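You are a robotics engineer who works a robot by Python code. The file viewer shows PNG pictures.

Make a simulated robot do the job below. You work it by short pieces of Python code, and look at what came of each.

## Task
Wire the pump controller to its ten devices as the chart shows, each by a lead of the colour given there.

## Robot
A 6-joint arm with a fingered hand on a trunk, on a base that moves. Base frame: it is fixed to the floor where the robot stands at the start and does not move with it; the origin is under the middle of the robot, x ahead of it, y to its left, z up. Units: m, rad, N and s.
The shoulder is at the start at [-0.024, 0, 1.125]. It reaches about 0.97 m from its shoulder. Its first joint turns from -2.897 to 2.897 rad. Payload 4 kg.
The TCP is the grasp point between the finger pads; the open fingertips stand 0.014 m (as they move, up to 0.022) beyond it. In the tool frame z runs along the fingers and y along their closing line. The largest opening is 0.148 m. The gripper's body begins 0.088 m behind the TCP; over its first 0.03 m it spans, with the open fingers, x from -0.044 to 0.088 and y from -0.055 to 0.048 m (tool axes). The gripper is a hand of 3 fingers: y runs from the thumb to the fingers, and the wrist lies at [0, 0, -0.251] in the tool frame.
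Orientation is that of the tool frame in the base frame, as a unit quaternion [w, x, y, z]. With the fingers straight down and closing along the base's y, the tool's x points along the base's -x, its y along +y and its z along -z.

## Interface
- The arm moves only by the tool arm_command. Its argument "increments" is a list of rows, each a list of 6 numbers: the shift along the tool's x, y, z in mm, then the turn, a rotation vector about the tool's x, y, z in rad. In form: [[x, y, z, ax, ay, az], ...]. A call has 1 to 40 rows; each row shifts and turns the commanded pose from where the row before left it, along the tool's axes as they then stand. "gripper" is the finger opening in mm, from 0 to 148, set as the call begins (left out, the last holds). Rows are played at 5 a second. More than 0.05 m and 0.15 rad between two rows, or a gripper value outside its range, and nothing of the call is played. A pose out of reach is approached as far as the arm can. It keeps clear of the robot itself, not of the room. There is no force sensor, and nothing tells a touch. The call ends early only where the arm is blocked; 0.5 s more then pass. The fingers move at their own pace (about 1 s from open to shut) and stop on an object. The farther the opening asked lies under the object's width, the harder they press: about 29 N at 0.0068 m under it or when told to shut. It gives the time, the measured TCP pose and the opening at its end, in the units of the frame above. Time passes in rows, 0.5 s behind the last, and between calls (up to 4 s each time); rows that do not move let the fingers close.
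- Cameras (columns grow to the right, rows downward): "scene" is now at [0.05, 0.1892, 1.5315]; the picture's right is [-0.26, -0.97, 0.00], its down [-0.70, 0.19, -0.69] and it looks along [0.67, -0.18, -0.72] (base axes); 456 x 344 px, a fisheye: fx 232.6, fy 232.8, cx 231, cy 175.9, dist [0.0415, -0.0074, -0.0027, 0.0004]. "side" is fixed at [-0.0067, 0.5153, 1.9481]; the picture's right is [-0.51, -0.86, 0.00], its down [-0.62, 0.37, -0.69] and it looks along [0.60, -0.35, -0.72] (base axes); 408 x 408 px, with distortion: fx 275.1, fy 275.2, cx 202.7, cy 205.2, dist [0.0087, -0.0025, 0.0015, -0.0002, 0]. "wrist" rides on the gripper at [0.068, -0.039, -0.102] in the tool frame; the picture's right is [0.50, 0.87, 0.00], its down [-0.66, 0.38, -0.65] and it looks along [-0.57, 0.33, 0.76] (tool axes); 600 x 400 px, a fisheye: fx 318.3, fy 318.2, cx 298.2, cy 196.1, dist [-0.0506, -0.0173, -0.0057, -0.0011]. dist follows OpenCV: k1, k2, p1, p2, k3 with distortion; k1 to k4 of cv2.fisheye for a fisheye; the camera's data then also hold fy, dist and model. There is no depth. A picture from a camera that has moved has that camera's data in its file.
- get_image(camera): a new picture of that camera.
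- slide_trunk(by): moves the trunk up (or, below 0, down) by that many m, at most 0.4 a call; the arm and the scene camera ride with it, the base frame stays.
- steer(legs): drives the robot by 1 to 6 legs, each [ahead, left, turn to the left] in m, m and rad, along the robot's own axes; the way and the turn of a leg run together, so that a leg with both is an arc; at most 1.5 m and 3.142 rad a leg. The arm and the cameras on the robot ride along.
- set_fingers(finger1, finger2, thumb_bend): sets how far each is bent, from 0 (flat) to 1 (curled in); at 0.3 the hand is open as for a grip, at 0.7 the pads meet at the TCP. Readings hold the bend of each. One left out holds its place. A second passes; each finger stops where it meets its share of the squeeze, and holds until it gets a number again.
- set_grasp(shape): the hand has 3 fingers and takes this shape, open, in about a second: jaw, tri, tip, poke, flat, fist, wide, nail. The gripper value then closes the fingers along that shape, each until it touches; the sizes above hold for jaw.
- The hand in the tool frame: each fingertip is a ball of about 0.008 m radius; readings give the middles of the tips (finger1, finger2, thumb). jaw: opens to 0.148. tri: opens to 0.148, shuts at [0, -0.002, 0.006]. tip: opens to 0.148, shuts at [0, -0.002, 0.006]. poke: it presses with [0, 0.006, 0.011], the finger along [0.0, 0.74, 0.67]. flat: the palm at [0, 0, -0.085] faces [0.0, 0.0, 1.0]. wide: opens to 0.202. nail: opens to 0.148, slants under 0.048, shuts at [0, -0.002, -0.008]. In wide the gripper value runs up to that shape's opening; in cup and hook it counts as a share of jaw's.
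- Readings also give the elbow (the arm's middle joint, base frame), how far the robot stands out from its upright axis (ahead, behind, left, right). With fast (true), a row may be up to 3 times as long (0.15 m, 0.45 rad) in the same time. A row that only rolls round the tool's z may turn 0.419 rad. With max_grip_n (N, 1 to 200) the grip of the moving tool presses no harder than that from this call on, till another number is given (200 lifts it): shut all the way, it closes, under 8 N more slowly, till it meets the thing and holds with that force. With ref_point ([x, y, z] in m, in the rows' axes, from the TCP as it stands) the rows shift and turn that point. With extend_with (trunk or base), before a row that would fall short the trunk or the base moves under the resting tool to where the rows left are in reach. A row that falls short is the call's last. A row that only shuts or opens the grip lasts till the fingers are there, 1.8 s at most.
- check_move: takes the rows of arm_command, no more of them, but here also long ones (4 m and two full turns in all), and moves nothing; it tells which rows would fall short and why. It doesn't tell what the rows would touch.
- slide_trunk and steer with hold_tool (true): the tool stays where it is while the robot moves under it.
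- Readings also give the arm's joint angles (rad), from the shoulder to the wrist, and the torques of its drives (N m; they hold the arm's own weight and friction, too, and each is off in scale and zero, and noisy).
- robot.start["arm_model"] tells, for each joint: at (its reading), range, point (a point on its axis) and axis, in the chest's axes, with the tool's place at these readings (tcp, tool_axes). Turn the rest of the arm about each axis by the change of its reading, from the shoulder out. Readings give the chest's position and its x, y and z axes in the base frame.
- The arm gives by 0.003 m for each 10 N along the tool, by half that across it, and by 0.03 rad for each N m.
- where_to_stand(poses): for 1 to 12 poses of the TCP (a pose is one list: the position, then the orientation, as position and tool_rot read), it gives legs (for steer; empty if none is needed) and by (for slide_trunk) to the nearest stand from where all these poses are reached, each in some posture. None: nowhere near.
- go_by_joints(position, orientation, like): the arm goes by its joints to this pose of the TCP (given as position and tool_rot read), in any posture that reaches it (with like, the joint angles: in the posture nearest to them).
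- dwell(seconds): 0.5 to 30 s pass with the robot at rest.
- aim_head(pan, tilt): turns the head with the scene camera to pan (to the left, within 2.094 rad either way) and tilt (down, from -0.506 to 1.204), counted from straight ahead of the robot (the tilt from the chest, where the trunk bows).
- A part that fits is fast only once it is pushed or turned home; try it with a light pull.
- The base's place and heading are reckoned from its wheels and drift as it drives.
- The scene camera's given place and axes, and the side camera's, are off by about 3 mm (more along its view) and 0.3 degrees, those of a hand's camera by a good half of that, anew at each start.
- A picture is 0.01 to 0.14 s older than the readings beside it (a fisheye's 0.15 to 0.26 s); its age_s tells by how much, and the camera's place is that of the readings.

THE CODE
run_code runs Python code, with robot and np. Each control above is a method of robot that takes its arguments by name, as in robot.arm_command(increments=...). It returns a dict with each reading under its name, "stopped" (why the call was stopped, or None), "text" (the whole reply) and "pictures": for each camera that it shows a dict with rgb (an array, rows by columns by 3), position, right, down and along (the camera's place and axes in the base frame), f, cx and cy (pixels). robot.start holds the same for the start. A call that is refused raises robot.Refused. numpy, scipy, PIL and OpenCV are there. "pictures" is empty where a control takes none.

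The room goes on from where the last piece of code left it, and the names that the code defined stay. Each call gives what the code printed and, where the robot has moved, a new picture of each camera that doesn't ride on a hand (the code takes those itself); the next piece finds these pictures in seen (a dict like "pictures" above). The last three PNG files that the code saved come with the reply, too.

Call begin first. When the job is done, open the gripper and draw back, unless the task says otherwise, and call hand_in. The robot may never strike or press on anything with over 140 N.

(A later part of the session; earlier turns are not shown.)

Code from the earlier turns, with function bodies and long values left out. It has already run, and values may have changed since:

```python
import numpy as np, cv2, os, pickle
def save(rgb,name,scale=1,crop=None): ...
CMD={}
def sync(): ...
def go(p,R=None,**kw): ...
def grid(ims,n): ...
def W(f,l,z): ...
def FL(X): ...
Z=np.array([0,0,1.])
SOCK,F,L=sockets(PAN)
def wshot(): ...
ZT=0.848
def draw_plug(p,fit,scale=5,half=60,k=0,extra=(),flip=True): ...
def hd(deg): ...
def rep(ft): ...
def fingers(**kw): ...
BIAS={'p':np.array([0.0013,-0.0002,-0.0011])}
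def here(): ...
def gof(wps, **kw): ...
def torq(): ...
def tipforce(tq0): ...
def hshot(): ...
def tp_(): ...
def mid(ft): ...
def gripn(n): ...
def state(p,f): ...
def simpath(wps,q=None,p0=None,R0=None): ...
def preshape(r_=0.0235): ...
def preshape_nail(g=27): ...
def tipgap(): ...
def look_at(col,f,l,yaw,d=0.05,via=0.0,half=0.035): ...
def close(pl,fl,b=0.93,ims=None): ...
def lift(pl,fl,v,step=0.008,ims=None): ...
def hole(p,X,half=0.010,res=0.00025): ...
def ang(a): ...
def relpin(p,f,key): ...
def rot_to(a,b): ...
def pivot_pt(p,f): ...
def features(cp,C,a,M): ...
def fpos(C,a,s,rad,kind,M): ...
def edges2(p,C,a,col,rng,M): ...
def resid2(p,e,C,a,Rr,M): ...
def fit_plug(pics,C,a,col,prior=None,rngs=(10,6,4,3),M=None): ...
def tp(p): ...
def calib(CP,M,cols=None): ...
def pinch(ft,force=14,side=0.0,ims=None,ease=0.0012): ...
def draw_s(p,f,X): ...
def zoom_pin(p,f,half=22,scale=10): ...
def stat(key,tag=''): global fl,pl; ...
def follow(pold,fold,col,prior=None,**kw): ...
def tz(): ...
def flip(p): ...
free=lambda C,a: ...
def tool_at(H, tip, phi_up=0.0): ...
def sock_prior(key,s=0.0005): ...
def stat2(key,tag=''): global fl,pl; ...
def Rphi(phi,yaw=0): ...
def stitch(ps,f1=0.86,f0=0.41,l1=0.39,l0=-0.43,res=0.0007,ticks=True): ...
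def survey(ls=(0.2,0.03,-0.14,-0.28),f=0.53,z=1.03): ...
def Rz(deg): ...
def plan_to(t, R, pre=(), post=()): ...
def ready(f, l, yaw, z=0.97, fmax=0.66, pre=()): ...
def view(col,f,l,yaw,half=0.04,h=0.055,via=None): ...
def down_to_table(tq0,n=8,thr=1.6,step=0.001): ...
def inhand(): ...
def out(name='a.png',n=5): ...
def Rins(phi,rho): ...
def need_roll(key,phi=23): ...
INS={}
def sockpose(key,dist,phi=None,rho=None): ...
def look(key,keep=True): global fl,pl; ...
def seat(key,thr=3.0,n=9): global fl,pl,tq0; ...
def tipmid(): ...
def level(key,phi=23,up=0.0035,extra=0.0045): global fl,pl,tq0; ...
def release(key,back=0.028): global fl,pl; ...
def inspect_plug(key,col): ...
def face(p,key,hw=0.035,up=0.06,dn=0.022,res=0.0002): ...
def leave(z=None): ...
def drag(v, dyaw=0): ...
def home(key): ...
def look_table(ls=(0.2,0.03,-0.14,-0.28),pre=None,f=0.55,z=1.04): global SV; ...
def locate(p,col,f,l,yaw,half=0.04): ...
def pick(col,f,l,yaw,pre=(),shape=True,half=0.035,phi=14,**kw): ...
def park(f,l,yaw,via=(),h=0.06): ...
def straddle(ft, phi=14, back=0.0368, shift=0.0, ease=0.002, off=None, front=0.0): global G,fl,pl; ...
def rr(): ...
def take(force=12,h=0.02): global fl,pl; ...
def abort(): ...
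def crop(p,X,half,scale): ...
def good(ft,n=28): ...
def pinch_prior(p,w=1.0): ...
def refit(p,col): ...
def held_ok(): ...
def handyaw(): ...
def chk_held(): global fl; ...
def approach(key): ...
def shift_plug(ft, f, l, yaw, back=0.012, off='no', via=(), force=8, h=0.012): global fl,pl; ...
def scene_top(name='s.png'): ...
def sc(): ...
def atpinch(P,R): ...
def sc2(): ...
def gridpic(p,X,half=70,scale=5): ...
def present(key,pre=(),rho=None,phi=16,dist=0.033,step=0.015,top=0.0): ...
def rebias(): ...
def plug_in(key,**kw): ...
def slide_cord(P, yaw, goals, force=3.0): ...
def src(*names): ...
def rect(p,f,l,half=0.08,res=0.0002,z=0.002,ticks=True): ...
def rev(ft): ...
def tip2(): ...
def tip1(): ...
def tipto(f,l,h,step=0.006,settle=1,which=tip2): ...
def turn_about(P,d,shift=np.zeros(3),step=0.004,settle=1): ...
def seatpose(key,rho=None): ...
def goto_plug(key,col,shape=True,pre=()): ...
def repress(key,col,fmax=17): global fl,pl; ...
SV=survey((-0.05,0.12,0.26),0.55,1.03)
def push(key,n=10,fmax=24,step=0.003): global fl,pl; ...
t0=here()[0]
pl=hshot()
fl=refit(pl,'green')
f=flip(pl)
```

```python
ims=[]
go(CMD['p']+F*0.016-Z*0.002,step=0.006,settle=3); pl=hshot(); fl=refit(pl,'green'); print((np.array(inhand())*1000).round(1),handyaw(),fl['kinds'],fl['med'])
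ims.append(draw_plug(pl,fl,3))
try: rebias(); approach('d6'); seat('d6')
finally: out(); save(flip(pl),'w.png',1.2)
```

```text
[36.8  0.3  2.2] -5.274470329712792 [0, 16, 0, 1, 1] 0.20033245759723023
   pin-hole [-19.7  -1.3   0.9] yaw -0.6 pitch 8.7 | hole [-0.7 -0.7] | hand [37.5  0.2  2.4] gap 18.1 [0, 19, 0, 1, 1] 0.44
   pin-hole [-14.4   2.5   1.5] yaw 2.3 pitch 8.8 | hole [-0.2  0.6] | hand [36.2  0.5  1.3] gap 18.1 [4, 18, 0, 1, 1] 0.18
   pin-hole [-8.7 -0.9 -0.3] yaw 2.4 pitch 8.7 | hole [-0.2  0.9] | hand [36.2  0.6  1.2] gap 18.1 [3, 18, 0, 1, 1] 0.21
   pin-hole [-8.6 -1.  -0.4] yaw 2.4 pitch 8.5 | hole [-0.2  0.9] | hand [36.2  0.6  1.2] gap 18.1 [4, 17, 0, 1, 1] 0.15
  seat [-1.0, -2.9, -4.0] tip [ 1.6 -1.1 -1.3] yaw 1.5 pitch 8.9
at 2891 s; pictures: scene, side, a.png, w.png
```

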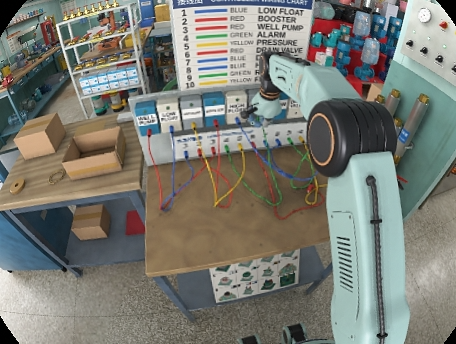

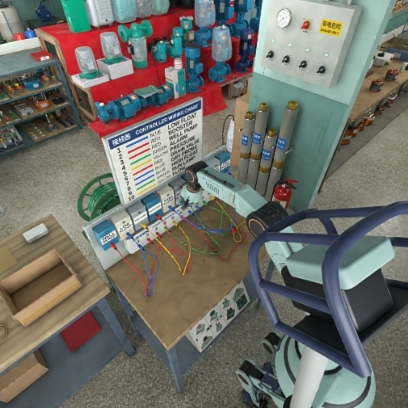

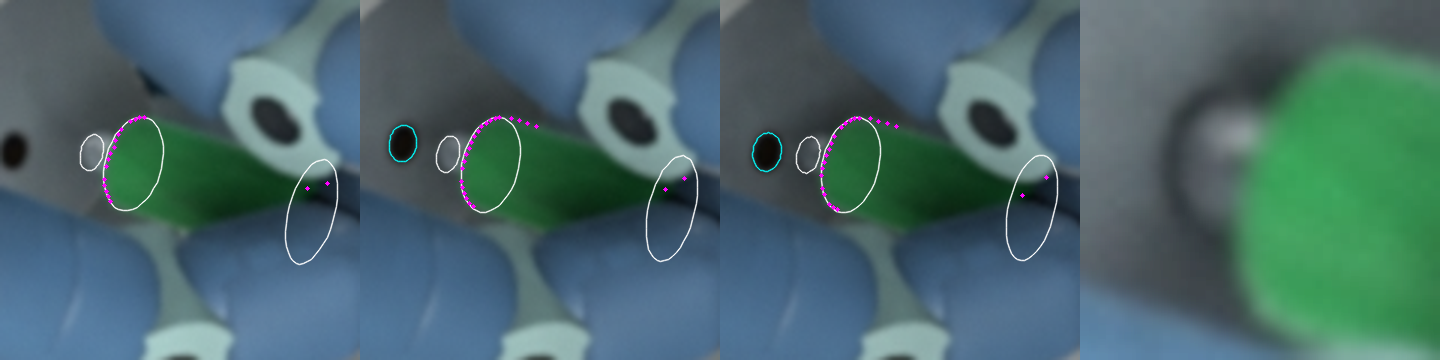

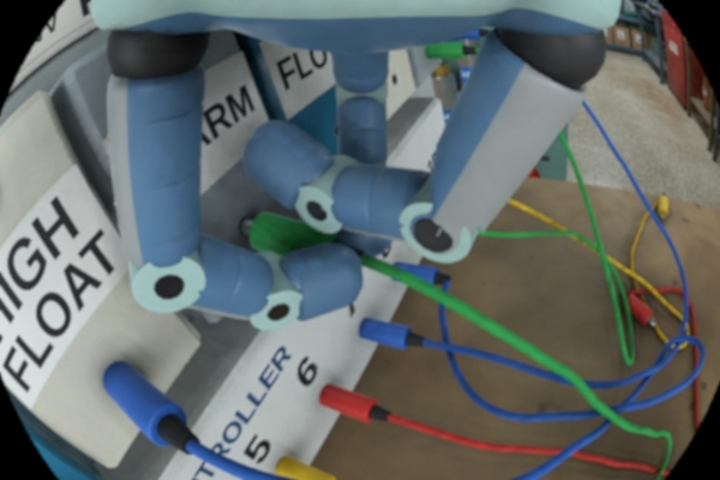

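```python
ims=[]; p=home('d6'); out()
if p is not pl: look_table(ls=(-0.05,-0.2,-0.3))
```

```text
level F [-10.3  -0.6   1.4] gap 18.2 tips [-41.9   0.    3.9] front [-3.2 -0.   0.2] yaw -1.1 pitch -0.7 back 38.7 off [-0.7  3.2] [3, 4, 0, 1, 0]
   push F -6.5 0.6 0.2 tips [-40.1   0.1   4.3] front -3.9 yaw -2.1 pitch 0.0 gap 19.2 10
NOT HOME
at 2894 s; pictures: scene, side, a.png
```

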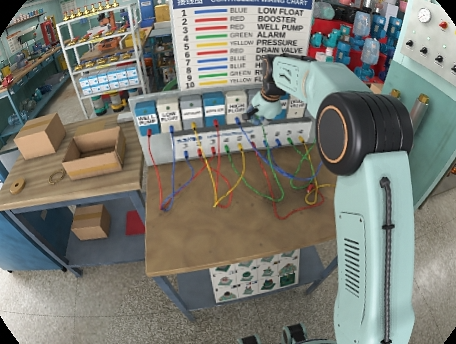

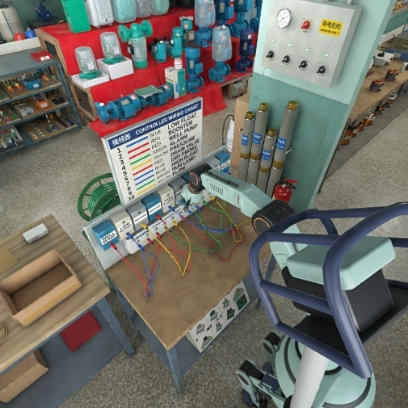

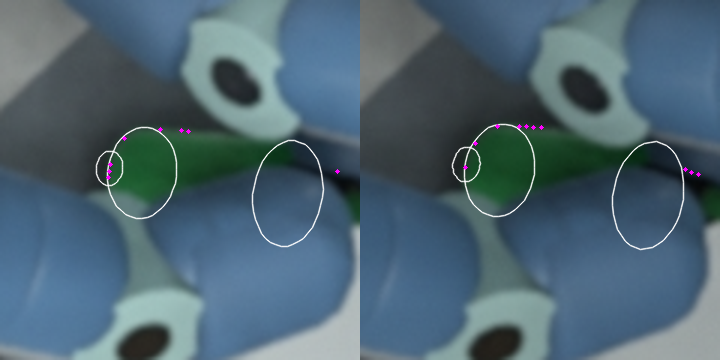

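```python
ims=[]; key='d6'; u=INS['u']; tq=torq(); f0=6.5
for i in range(7):
    e=FL(tipmid()-SOCK[key]-u*0.0027); go(CMD['p']+F*0.003-(L*e[1]+Z*e[2])*0.3,step=0.004,settle=1)
    pl=hshot(); fl=fit_plug(pl,SOCK[key]-F*0.001,F,'green',prior=sock_prior(key)); f=tipforce(tq)
    x=(tipmid()-SOCK[key])@F
    print('   push F %.1f %.1f %.1f'%(f[0]-f0,f[1],f[2]),'tips',(FL(tipmid()-SOCK[key])*1000).round(1),'front %.1f'%((fl['C']-SOCK[key])@F*1000),'gap %.1f'%(tipgap()*1000),fl['n'])
    if (x>-0.0355 and f0-f[0]>14) or f0-f[0]>21: break
ims.append(draw_plug(pl,fl,3))
if x>-0.0362: p=release(key); out(); look_table(ls=(-0.05,-0.2,-0.3))
else: out()
```

```text
push F -8.3 0.2 0.4 tips [-39.3   0.8   2.7] front -2.8 gap 21.2 14
   push F -6.4 -0.0 -0.2 tips [-36.2   0.8   3. ] front -0.8 gap 21.1 8
   push F -7.2 0.4 -1.0 tips [-34.6   0.    1.8] front -1.0 gap 21.1 8
   push F -13.1 -0.6 -0.5 tips [-34.7   0.1   3.5] front 1.1 gap 20.2 7
   push F -12.3 -0.5 -0.2 tips [-34.5   0.7   2.4] front 1.3 gap 19.8 11
   push F -15.4 0.3 -1.6 tips [-33.   -0.    3.2] front 1.8 gap 20.6 14
  pull [(3.7, -36.9), (1.6, -40.7), (3.3, -42.3)] front 0.0 yaw -0.1 pitch 0.1 [6, 0, 0, 0, 0]
  seated d6 front -1.4 yaw -1.7 pitch -4.2 [31, 13, 4, 14, 9] 0.23
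at 2916 s; pictures: scene, side, a.png, top.png
```

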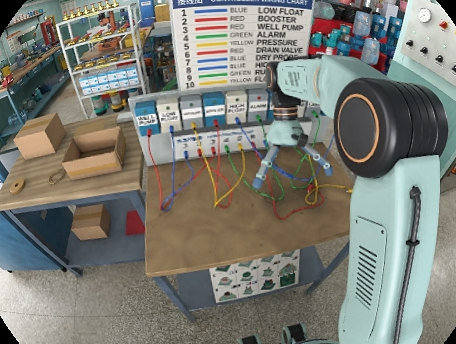

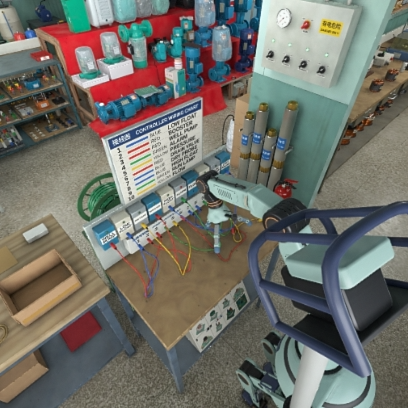

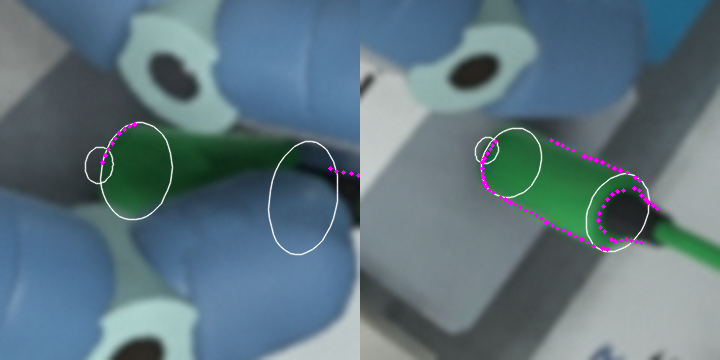

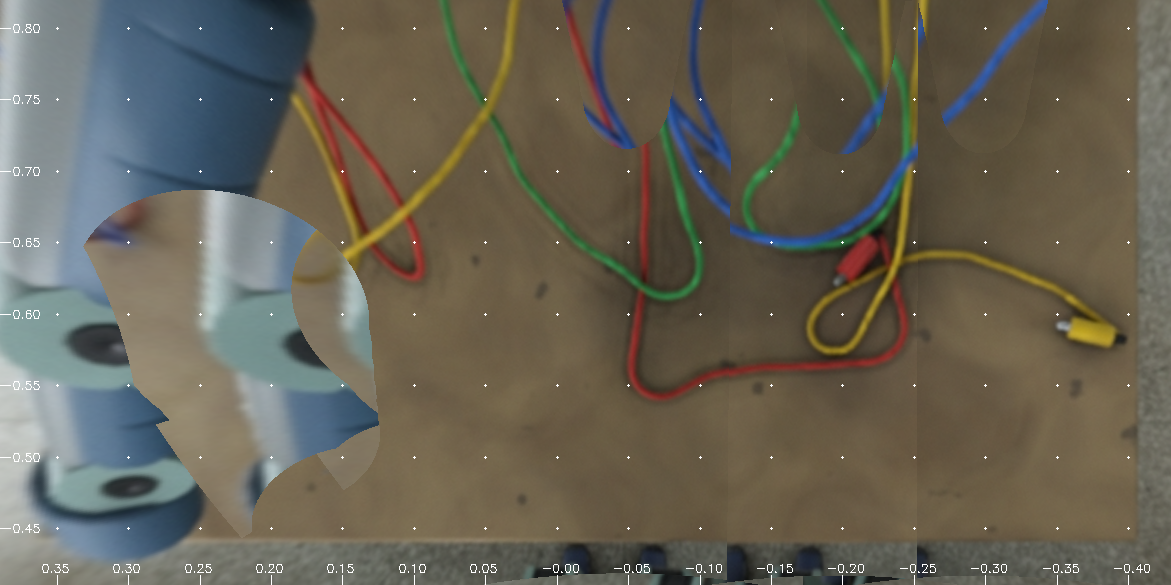

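```python
ready(0.60,-0.22,90)
R=Rphi(12,90); gof([(W(0.635,-0.215,ZT+0.075)-R[:,0]*0.02,R)],settle=3); p=wshot(); save(rect(p,0.63,-0.235,half=0.06,res=0.00015,z=0.004),'r.png'); save(flip(p),'a.png',1.5)
fr=locate(p,'red',0.64,-0.212,135,0.02); rep(fr)
p,ft=view('yellow',0.588,-0.375,78,0.02,via=[(here()[0]-F*0.03+Z*0.02,None)]); save(flip(p),'w.png',1.3)
```

```text
([(19.5, -7.2), (19.7, -8.2), (-26.2, -37.8)], [0.69, 0.69, 1.0])
  plug mid [ 0.6387 -0.21    0.855 ] yaw 140.4 pitch -0.5 n 60 [36, 20, 4, 0, 0] med 0.16 []
  plug mid [ 0.5883 -0.372   0.855 ] yaw 76.3 pitch -0.2 n 79 [29, 20, 8, 13, 9] med 0.16 []
at 2930 s; pictures: scene, side, r.png, a.png, w.png
```

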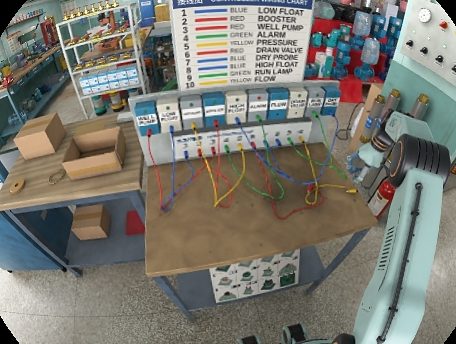

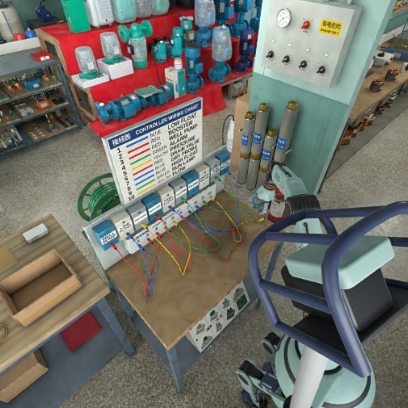

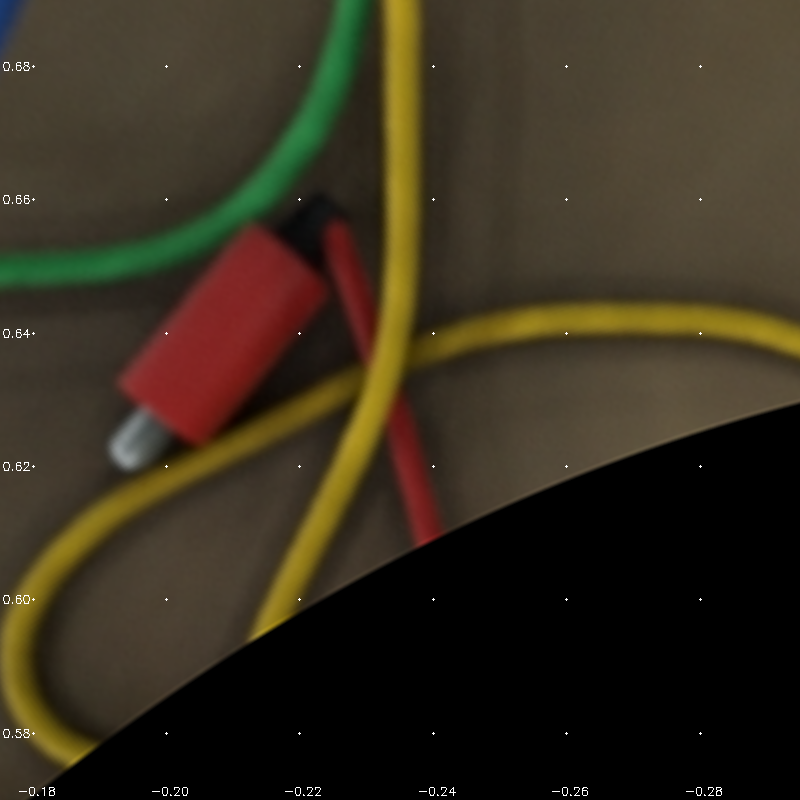

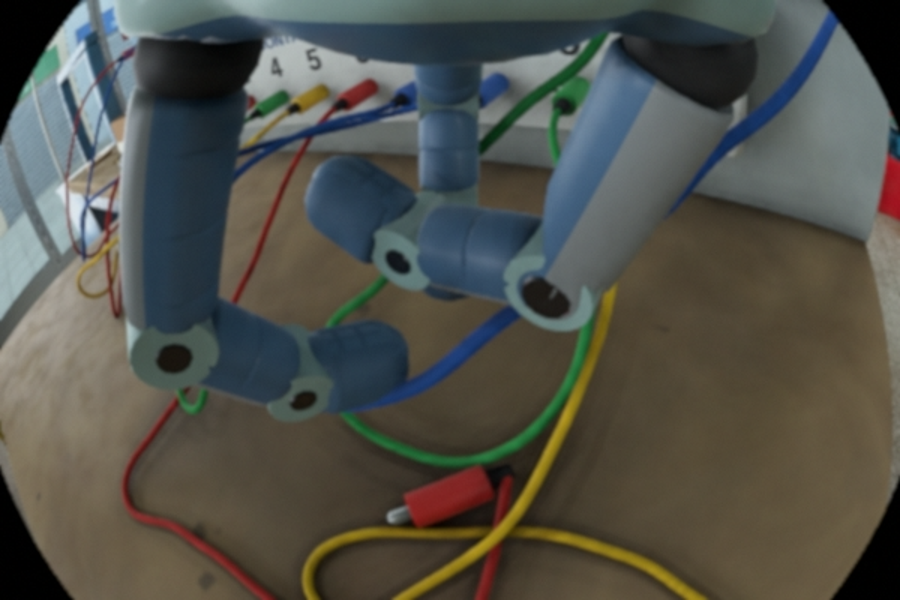

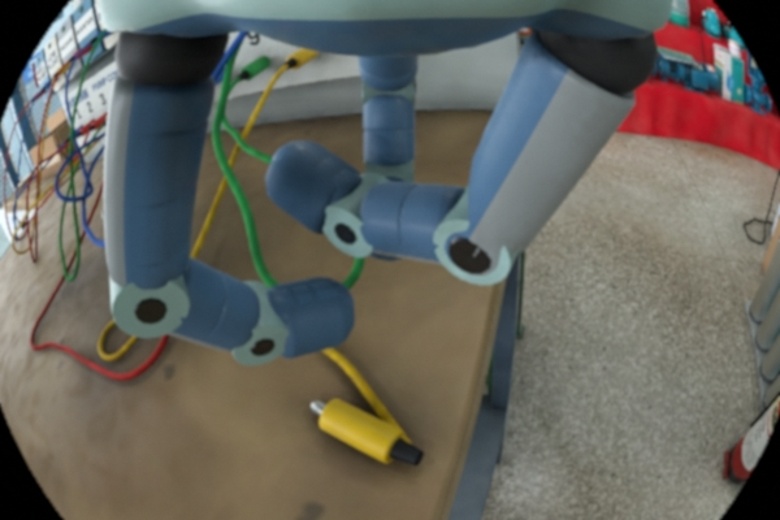

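```python
a=seen['scene']['rgb'][90:240,250:420]; b=seen['side']['rgb'][160:290,180:320]
save(cv2.resize(a,None,fx=5,fy=5,interpolation=cv2.INTER_CUBIC),'a.png'); save(cv2.resize(b,None,fx=5,fy=5,interpolation=cv2.INTER_CUBIC),'b.png')
print(FL(here()[0]),FL(tip1()),FL(tip2()),tz())
```

```text
[ 0.6163 -0.3838  0.9029] [ 0.602  -0.3718  0.912 ] [ 0.6345 -0.3797  0.9131] [64.  65.1]
at 2930 s; pictures: a.png, b.png
```

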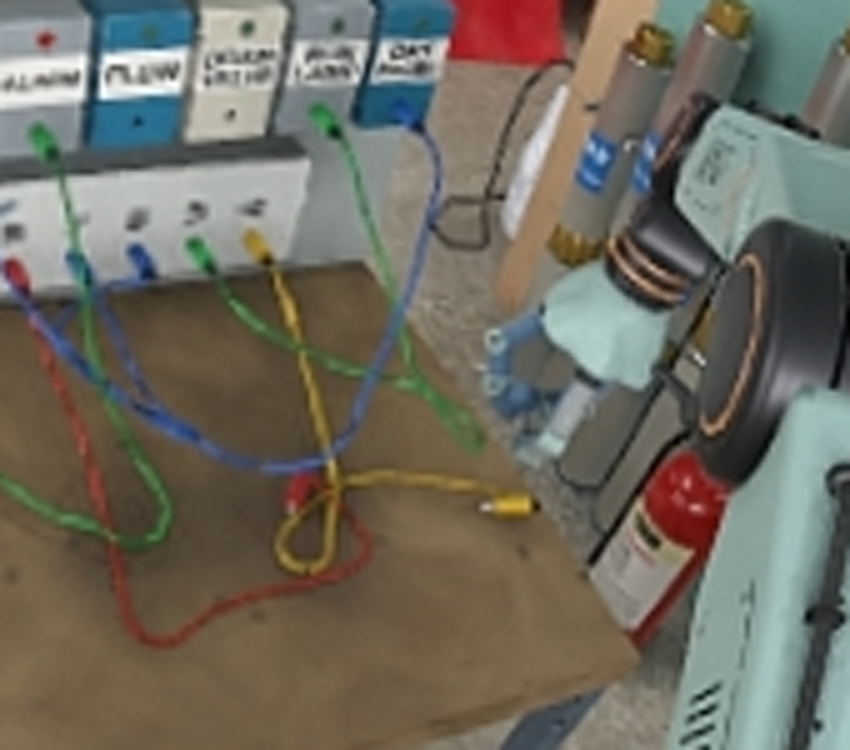

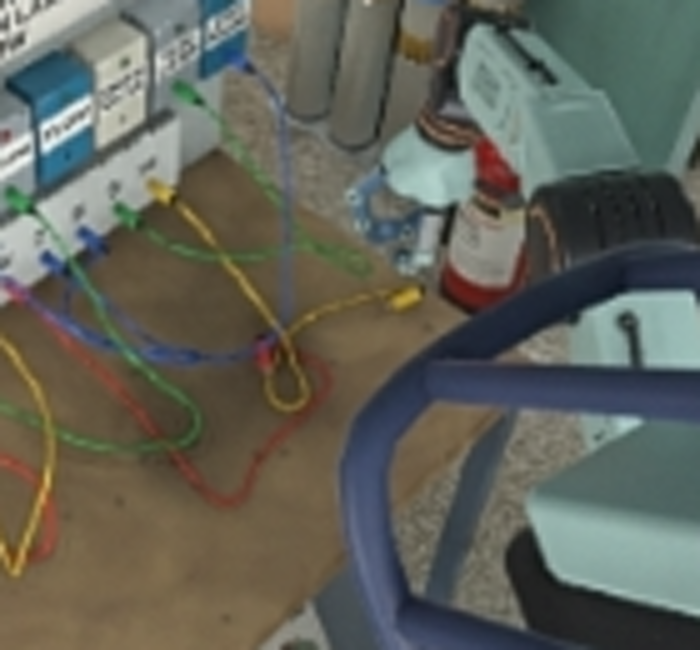

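```python
ims=[]
for y in (125,135,145):
    s,Q=simpath([(W(0.54,-0.28,0.88)-BIAS['p'],Rphi(14,100)),(W(0.50,-0.125,0.86)-BIAS['p'],Rphi(14,y))]); print(y,s,Q[-1].round(2))
go(CMD['p']+Z*0.02-F*0.03,settle=0); preshape_nail(27)
p,ft=view('yellow',*mid(ft),0.02); save(flip(p),'w.png',1.3)
```

```text
125 True [ 0.34  0.42  1.91  0.26  0.87 -2.72]
135 True [ 0.32  0.43  1.89  0.21  0.89 -2.84]
145 True [ 0.3   0.43  1.87  0.15  0.91 -2.95]
([(20.8, -7.5), (21.8, -7.4), (-25.6, -37.2)], [0.68, 0.68, 0.99])
  plug mid [ 0.5875 -0.3723  0.8549] yaw 76.2 pitch -0.5 n 78 [29, 20, 10, 10, 9] med 0.17 []
at 2941 s; pictures: scene, side, w.png
```

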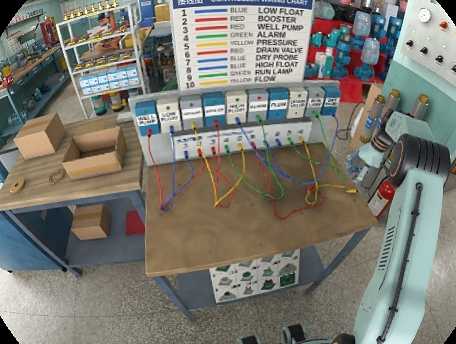

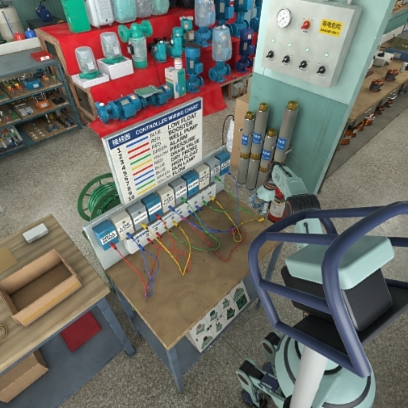

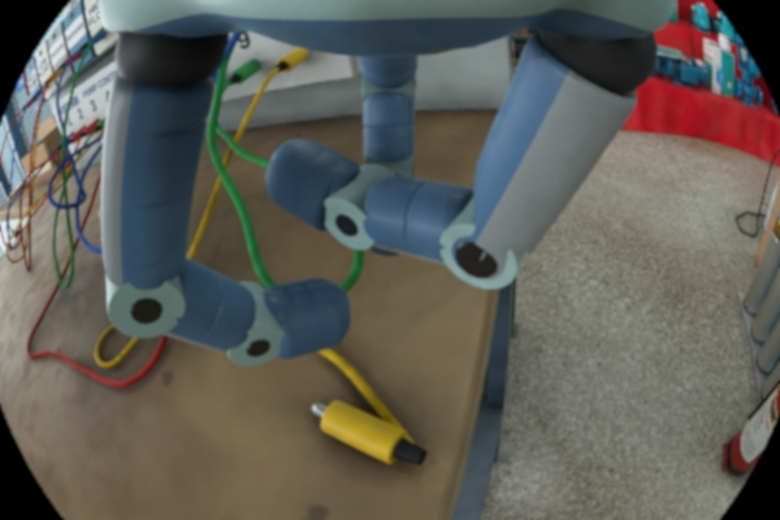

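```python
ims=[]
p,ft=shift_plug(ft,0.505,-0.115,118,back=0.011,off=(-0.005,0.012,0.024),via=[(0.555,-0.31,92),(0.52,-0.22,108)],h=0.018)
out()
if p is not None: save(flip(p),'w.png',1.3)
```

```text
plug mid [ 0.5884 -0.3718  0.855 ] yaw 76.4 pitch -0.2 n 75 [29, 20, 8, 9, 9] med 0.23 []
  down [11.5 11.4] 1.6 [13.7 13.7] hand [ 5.8 -1.2  6.3] [29, 14, 8, 5, 9]
  body [(15.0, -8.2), (15.4, -9.1)] gap 26.9 [14.7 15.9]
  carried gap 26.9
  plug mid [ 0.4935 -0.1311  0.855 ] yaw 73.3 pitch -0.1 n 45 [25, 20, 0, 0, 0] med 0.06 []
at 2964 s; pictures: scene, side, a.png, w.png
```

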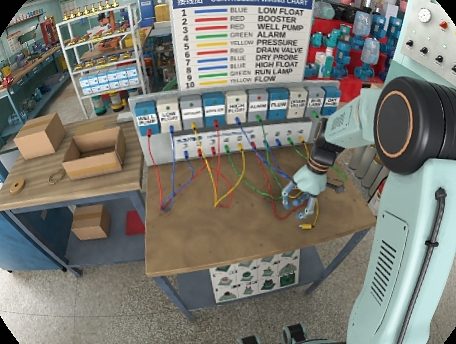

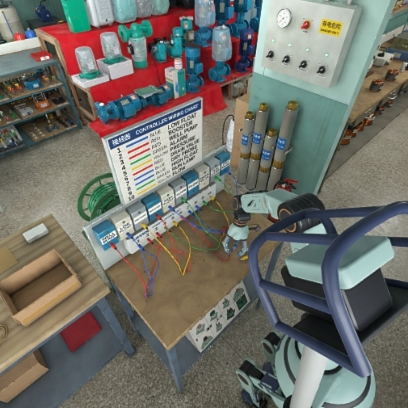

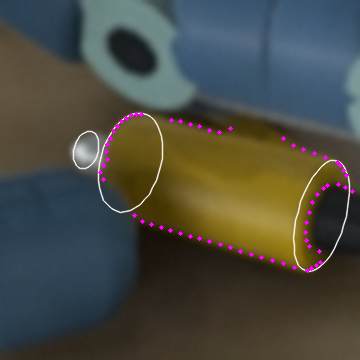

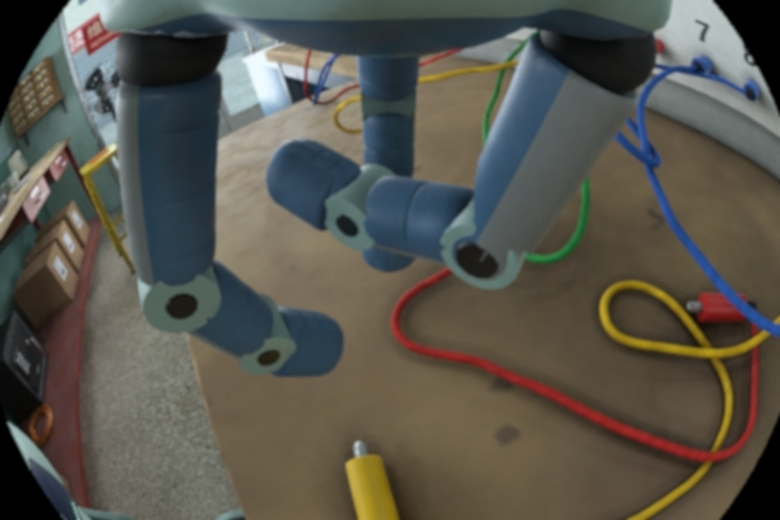

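```python
look_table(ls=(-0.1,-0.2,-0.3),pre=[(here()[0]+Z*0.05,None)],f=0.53,z=1.02)
save(grid([rect(p,0.59,-0.2,half=0.14,res=0.0005,z=0.004) for p in SV],3),'r.png')
```

```text
at 2975 s; pictures: scene, side, top.png, r.png
```

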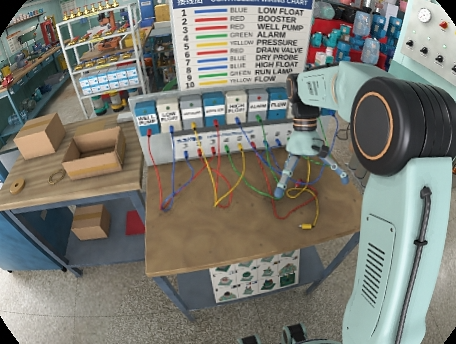

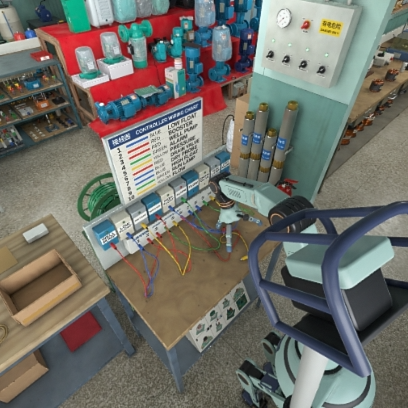

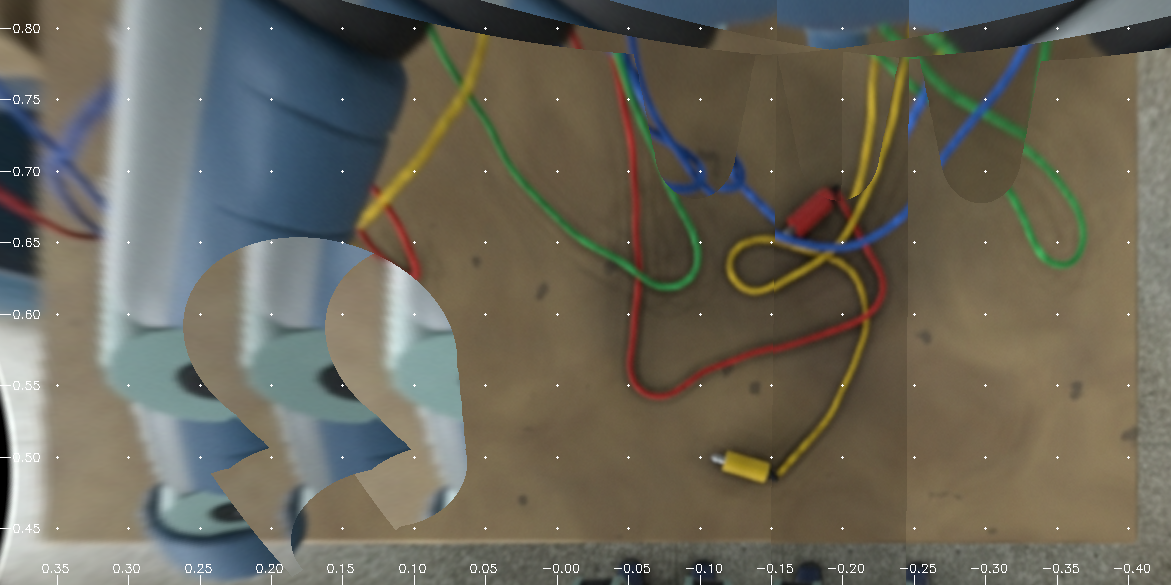

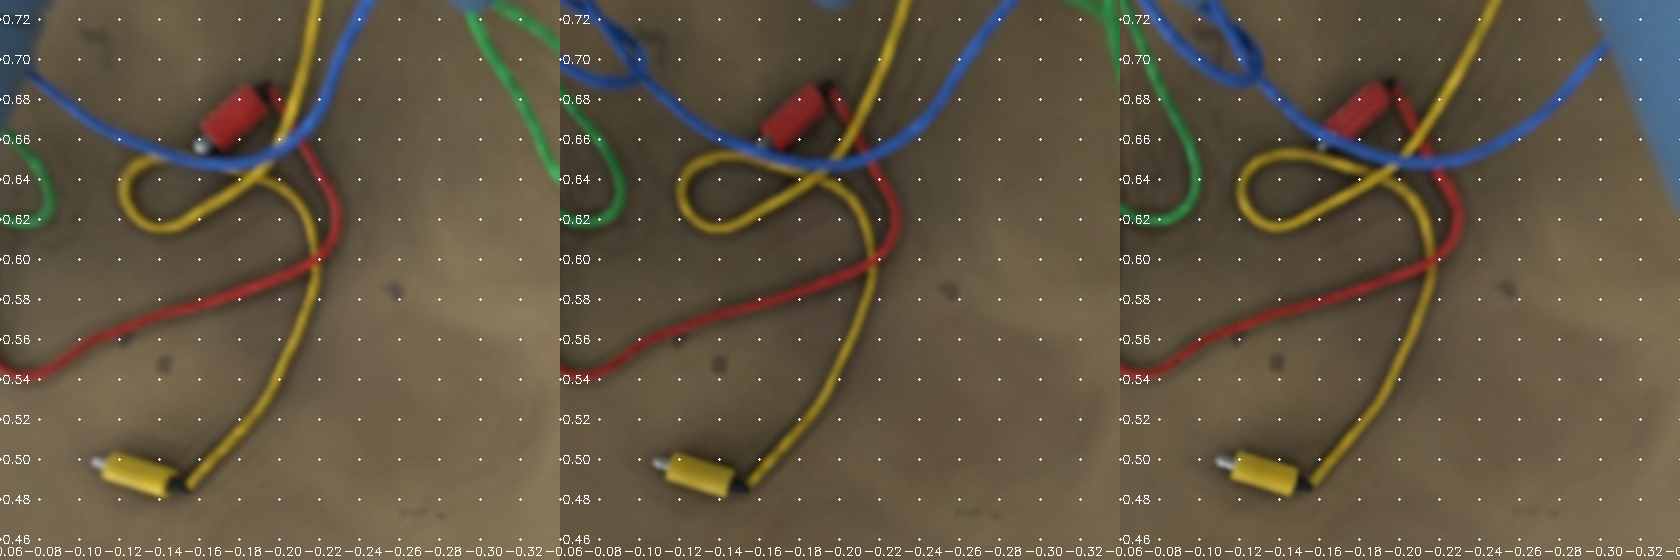

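```python
gof(plan_to(W(0.56,-0.25,0.97),Rphi(12,112))); preshape_nail(24); gripn(3)
for b in (0.76,0.8,0.83):
    fingers(finger1=b,finger2=b); go(CMD['p'],settle=2); print(b,tp_()[0][:2],'gap %.1f'%(tipgap()*1000))
    if tipgap()<0.0195: break
R=Rphi(12,112); e=W(0.605,-0.235,ZT+0.045)-tipmid(); go(CMD['p']+e,settle=3); p=wshot()
save(rect(p,0.63,-0.22,half=0.06,res=0.00015,z=0.003),'r.png'); save(flip(p),'w.png',1.4); print(FL(p['position']),tz())
```

```text
([(19.3, -7.7), (19.9, -8.5), (-26.2, -38.7)], [0.69, 0.69, 1.0])
0.76 [(13.4, -6.8), (14.9, -6.0)] gap 24.6
0.8 [(7.6, -6.5), (9.1, -7.0)] gap 14.7
[ 0.5672 -0.3168  0.9744] [42.7 43.5]
at 2993 s; pictures: scene, side, r.png, w.png
```

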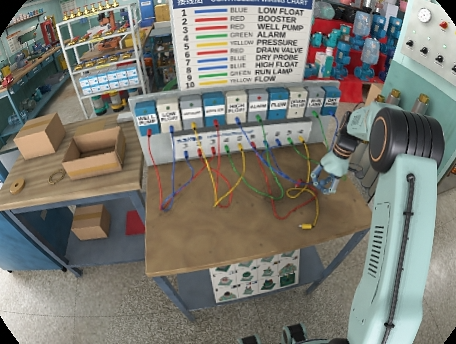

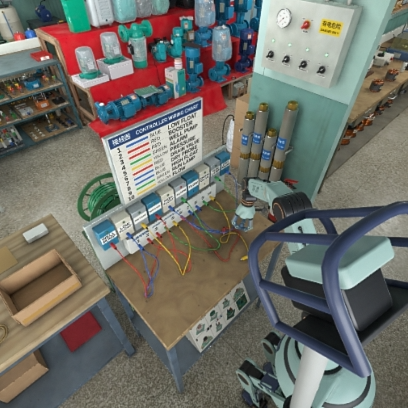

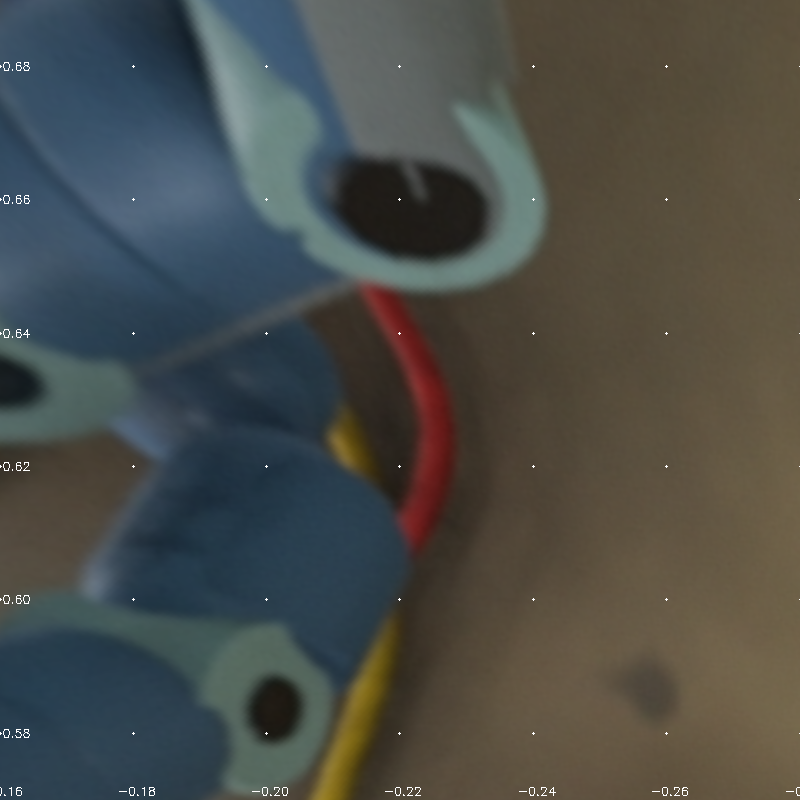

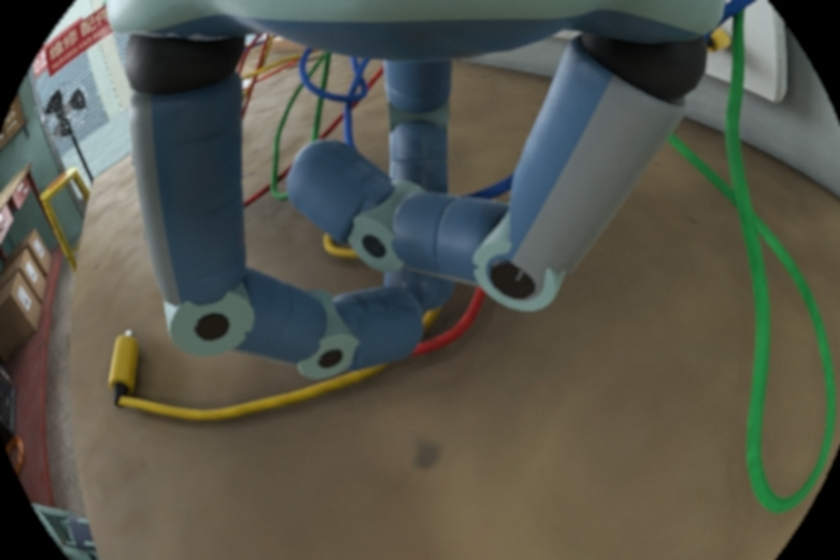

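```python
ims=[]
go(CMD['p']+W(0.605,-0.235,ZT+0.022)-tipmid(),step=0.008,settle=0)
go(CMD['p']+W(0.636,-0.2225,ZT+0.021)-tipmid(),step=0.006,settle=1); e=W(0.636,-0.2225,ZT+0.018)-tipmid(); go(CMD['p']+e,step=0.003,settle=1); tq=torq()
for i in range(10):
    go(CMD['p']-Z*0.0012); f=tipforce(tq)
    if f[2]>4 or tz().mean()<8.5: break
print('pressed',tz(),f.round(1),FL(tipmid())); p=wshot(); ims.append(flip(p)[100:400,100:550])
d=203
for i in range(5):
    m=tipmid(); M=Rz(3); t0=here()[0]; d+=3; v=hd(d)*0.03; c=CMD['p']+(m+M@(t0-m))-t0+v
    go(c,M@CMD['R'],step=0.006,settle=0); f=tipforce(tq); print(i,FL(tipmid()),tz(),f.round(1))
    if f[2]<3 and tz().mean()>11.2: go(CMD['p']-Z*0.001,settle=0)
    if i in (1,4): go(CMD['p'],settle=1); p=wshot(); ims.append(flip(p)[100:400,100:550])
out()
```

```text
pressed [12.6 12.9] [-0.5  0.2  4.6] [ 0.6364 -0.2226  0.8607]
0 [ 0.6123 -0.2357  0.8598] [11.5 12. ] [3.  0.7 5.5]
1 [ 0.5889 -0.2487  0.8603] [12.5 12.1] [2.5 2.3 9.2]
2 [ 0.5649 -0.2654  0.8593] [11.4 11.2] [ 5.   2.9 11.9]
3 [ 0.5427 -0.2818  0.8598] [12.4 11.2] [4.5 2.9 9.9]
Traceback (most recent call last):
  File "code250", line 11, in <module>
    go(c,M@CMD['R'],step=0.006,settle=0); f=tipforce(tq); print(i,FL(tipmid()),tz(),f.round(1))
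    ~~^^^^^^^^^^^^^^^^^^^^^^^^^^^^^^^^^^
RuntimeError: out of reach [ 0.6343  0.6267  1.5578  0.1858  1.0278 -2.9812]
at 3008 s; pictures: scene, side
```

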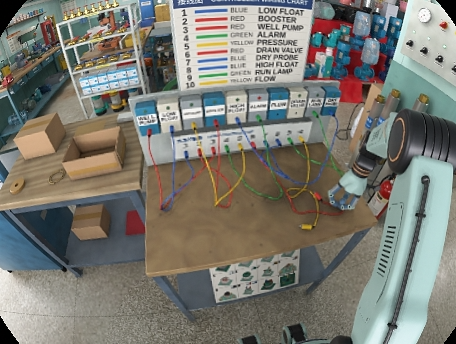

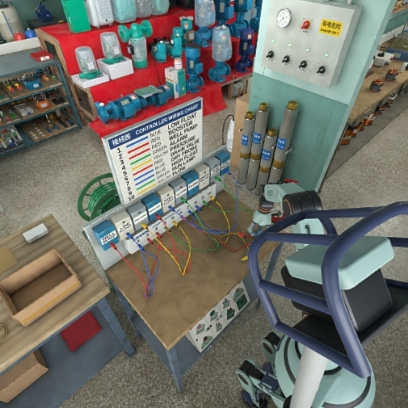

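```python
sync() if False else None
p=wshot(); ims.append(flip(p)[100:400,100:550]); out()
go(CMD['p']+Z*0.012,step=0.004,settle=0); fingers(finger1=0.62,finger2=0.62); go(CMD['p']+Z*0.05,settle=0)
look_table(ls=(-0.1,-0.2,-0.3),pre=[(here()[0]+Z*0.04,Rphi(10,100))],f=0.53,z=1.02)
```

```text
at 3023 s; pictures: scene, side, a.png, top.png
```

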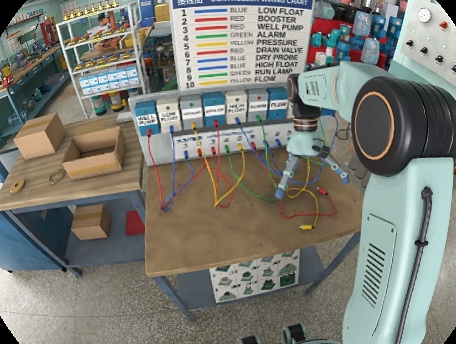

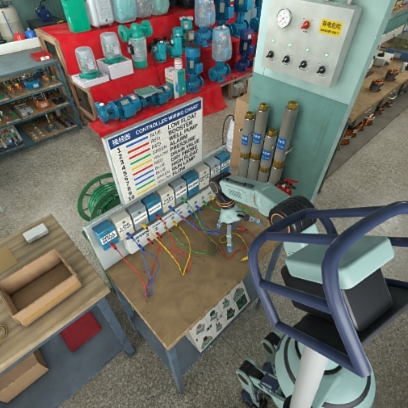

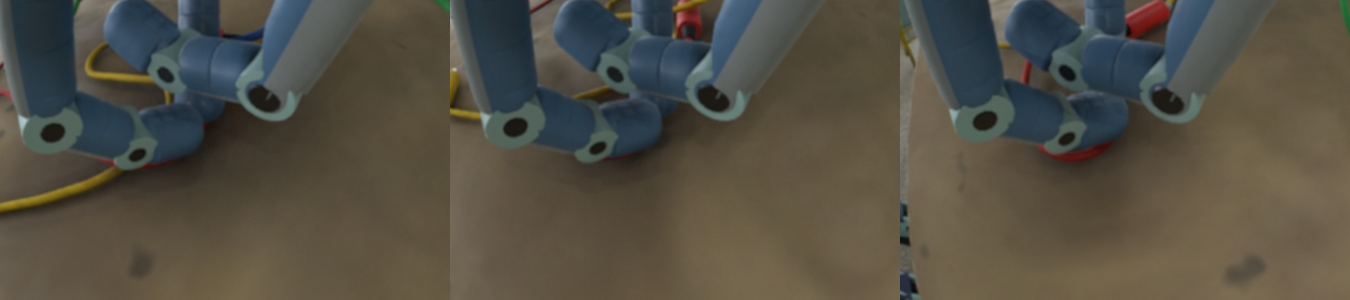

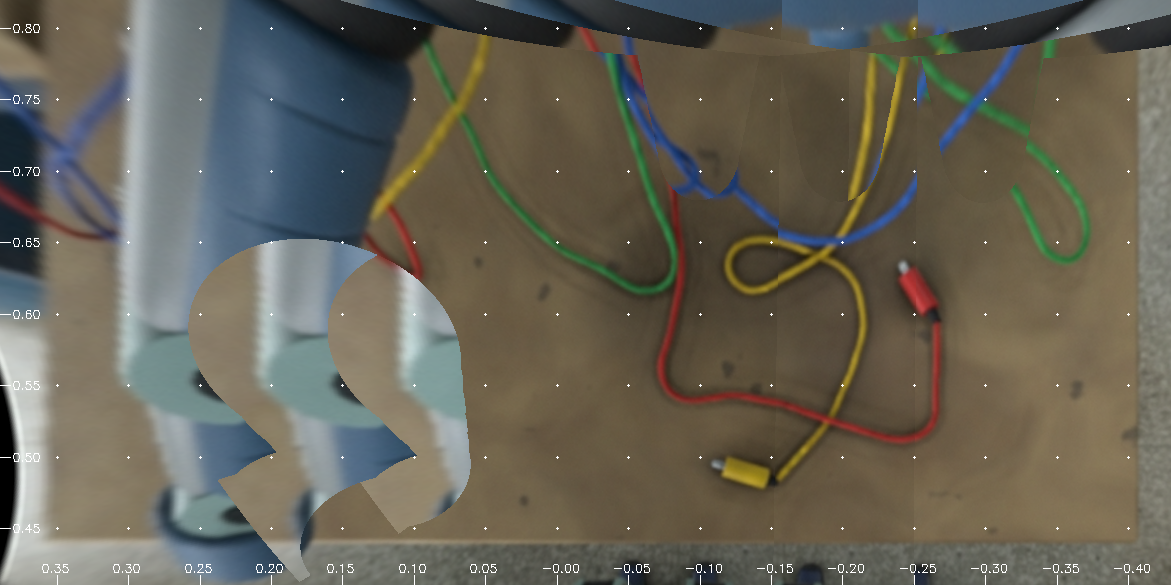

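```python
ims=[]
gof(plan_to(W(0.56,-0.27,0.97),Rphi(12,33))); preshape_nail(24)
ok=pick('red',0.616,-0.253,33,shape=False,half=0.025,phi=14,off=(-0.007,0.012,0.022)); print(ok, handyaw())
out(); save(flip(pl),'w.png',1.2)
```

```text
([(19.6, -8.4), (19.1, -7.6), (-28.4, -39.2)], [0.69, 0.69, 1.0])
  plug mid [ 0.6165 -0.2527  0.8548] yaw 31.8 pitch -0.5 n 83 [36, 20, 10, 8, 9] med 0.16 []
  plug mid [ 0.6159 -0.2529  0.8551] yaw 30.9 pitch -1.0 n 66 [23, 17, 8, 9, 9] med 0.15 []
  down [9.6 9.5] 2.2 [10.5 10.4] hand [31.5 -0.1  2.9] [15, 20, 4, 3, 9]
  light [(11.0, -11.4), (10.4, -13.3)] gap 18.5 [14.  13.7] [8.2 9.8]
  tight [(11.7, -10.4), (9.3, -10.6)] gap 19.3 [9.6 9.3]
  up gap 19.3 yaw 29.0 pitch 6.1 [ 0.628  -0.2471  0.8776] hand [36.7 -0.2  3.1] [7, 20, 0, 6, 2] 0.15
True 1.8526591125331626
at 3055 s; pictures: scene, side, a.png, w.png
```

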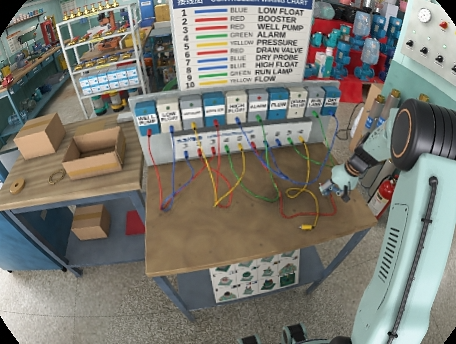

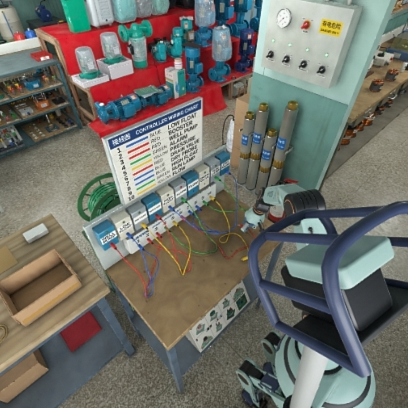

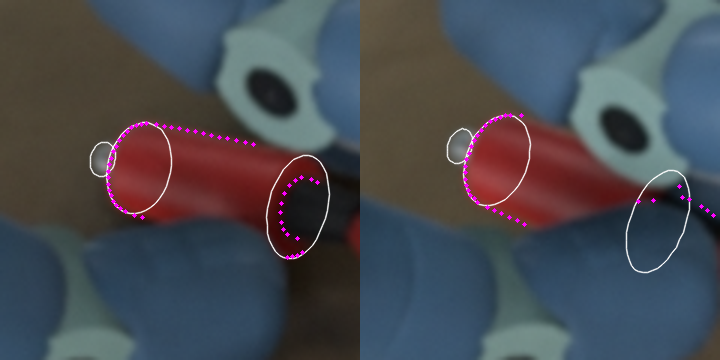

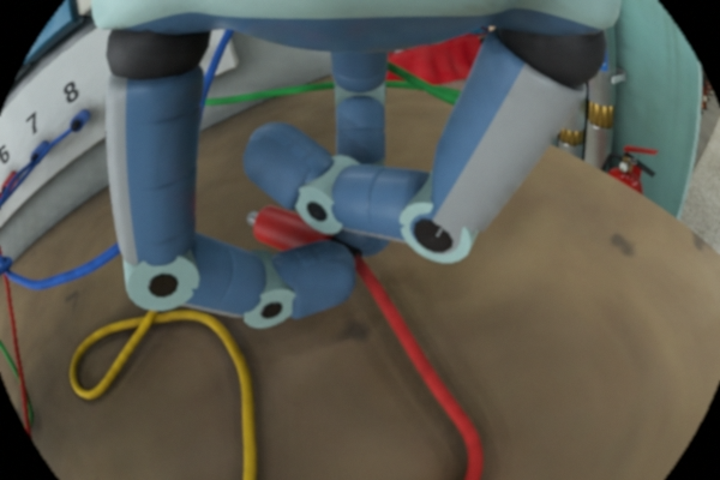

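```python
ims=[]; t0=here()[0]
plug_in('d8',pre=[(t0+Z*0.01-F*0.035,None),(t0+Z*0.09-F*0.04,None),atpinch(W(0.60,-0.22,1.08),Rphi(14,15)),atpinch(W(0.68,-0.205,1.08),Rphi(14,5))])
```

```text
pin-hole [-31.8   1.   -0.4] yaw 0.0 pitch 7.8 | hole [0.2 0.6] | hand [36.9 -0.   3.6] gap 19.3 [7, 20, 0, 3, 2] 0.38
   pin-hole [-13.4  -0.8  -1. ] yaw -0.6 pitch 7.1 | hole [0.  0.2] | hand [37.1 -0.2  3.4] gap 19.3 [6, 20, 0, 3, 1] 0.06
   pin-hole [-9.   0.9  0.7] yaw -1.1 pitch 6.9 | hole [-0.6 -0.5] | hand [37.  -0.5  3.1] gap 19.3 [8, 20, 0, 2, 1] 0.14
   pin-hole [-9.1  0.9  0.8] yaw -0.8 pitch 7.1 | hole [-0.5 -0.6] | hand [36.9 -0.4  3.1] gap 19.3 [9, 20, 0, 2, 2] 0.11
  seat [-1.2, 0.4, -2.7, -3.0] tip [ 0.2 -1.   0.6] yaw -0.4 pitch 7.8
at 3067 s; pictures: scene, side, a.png, w.png
```

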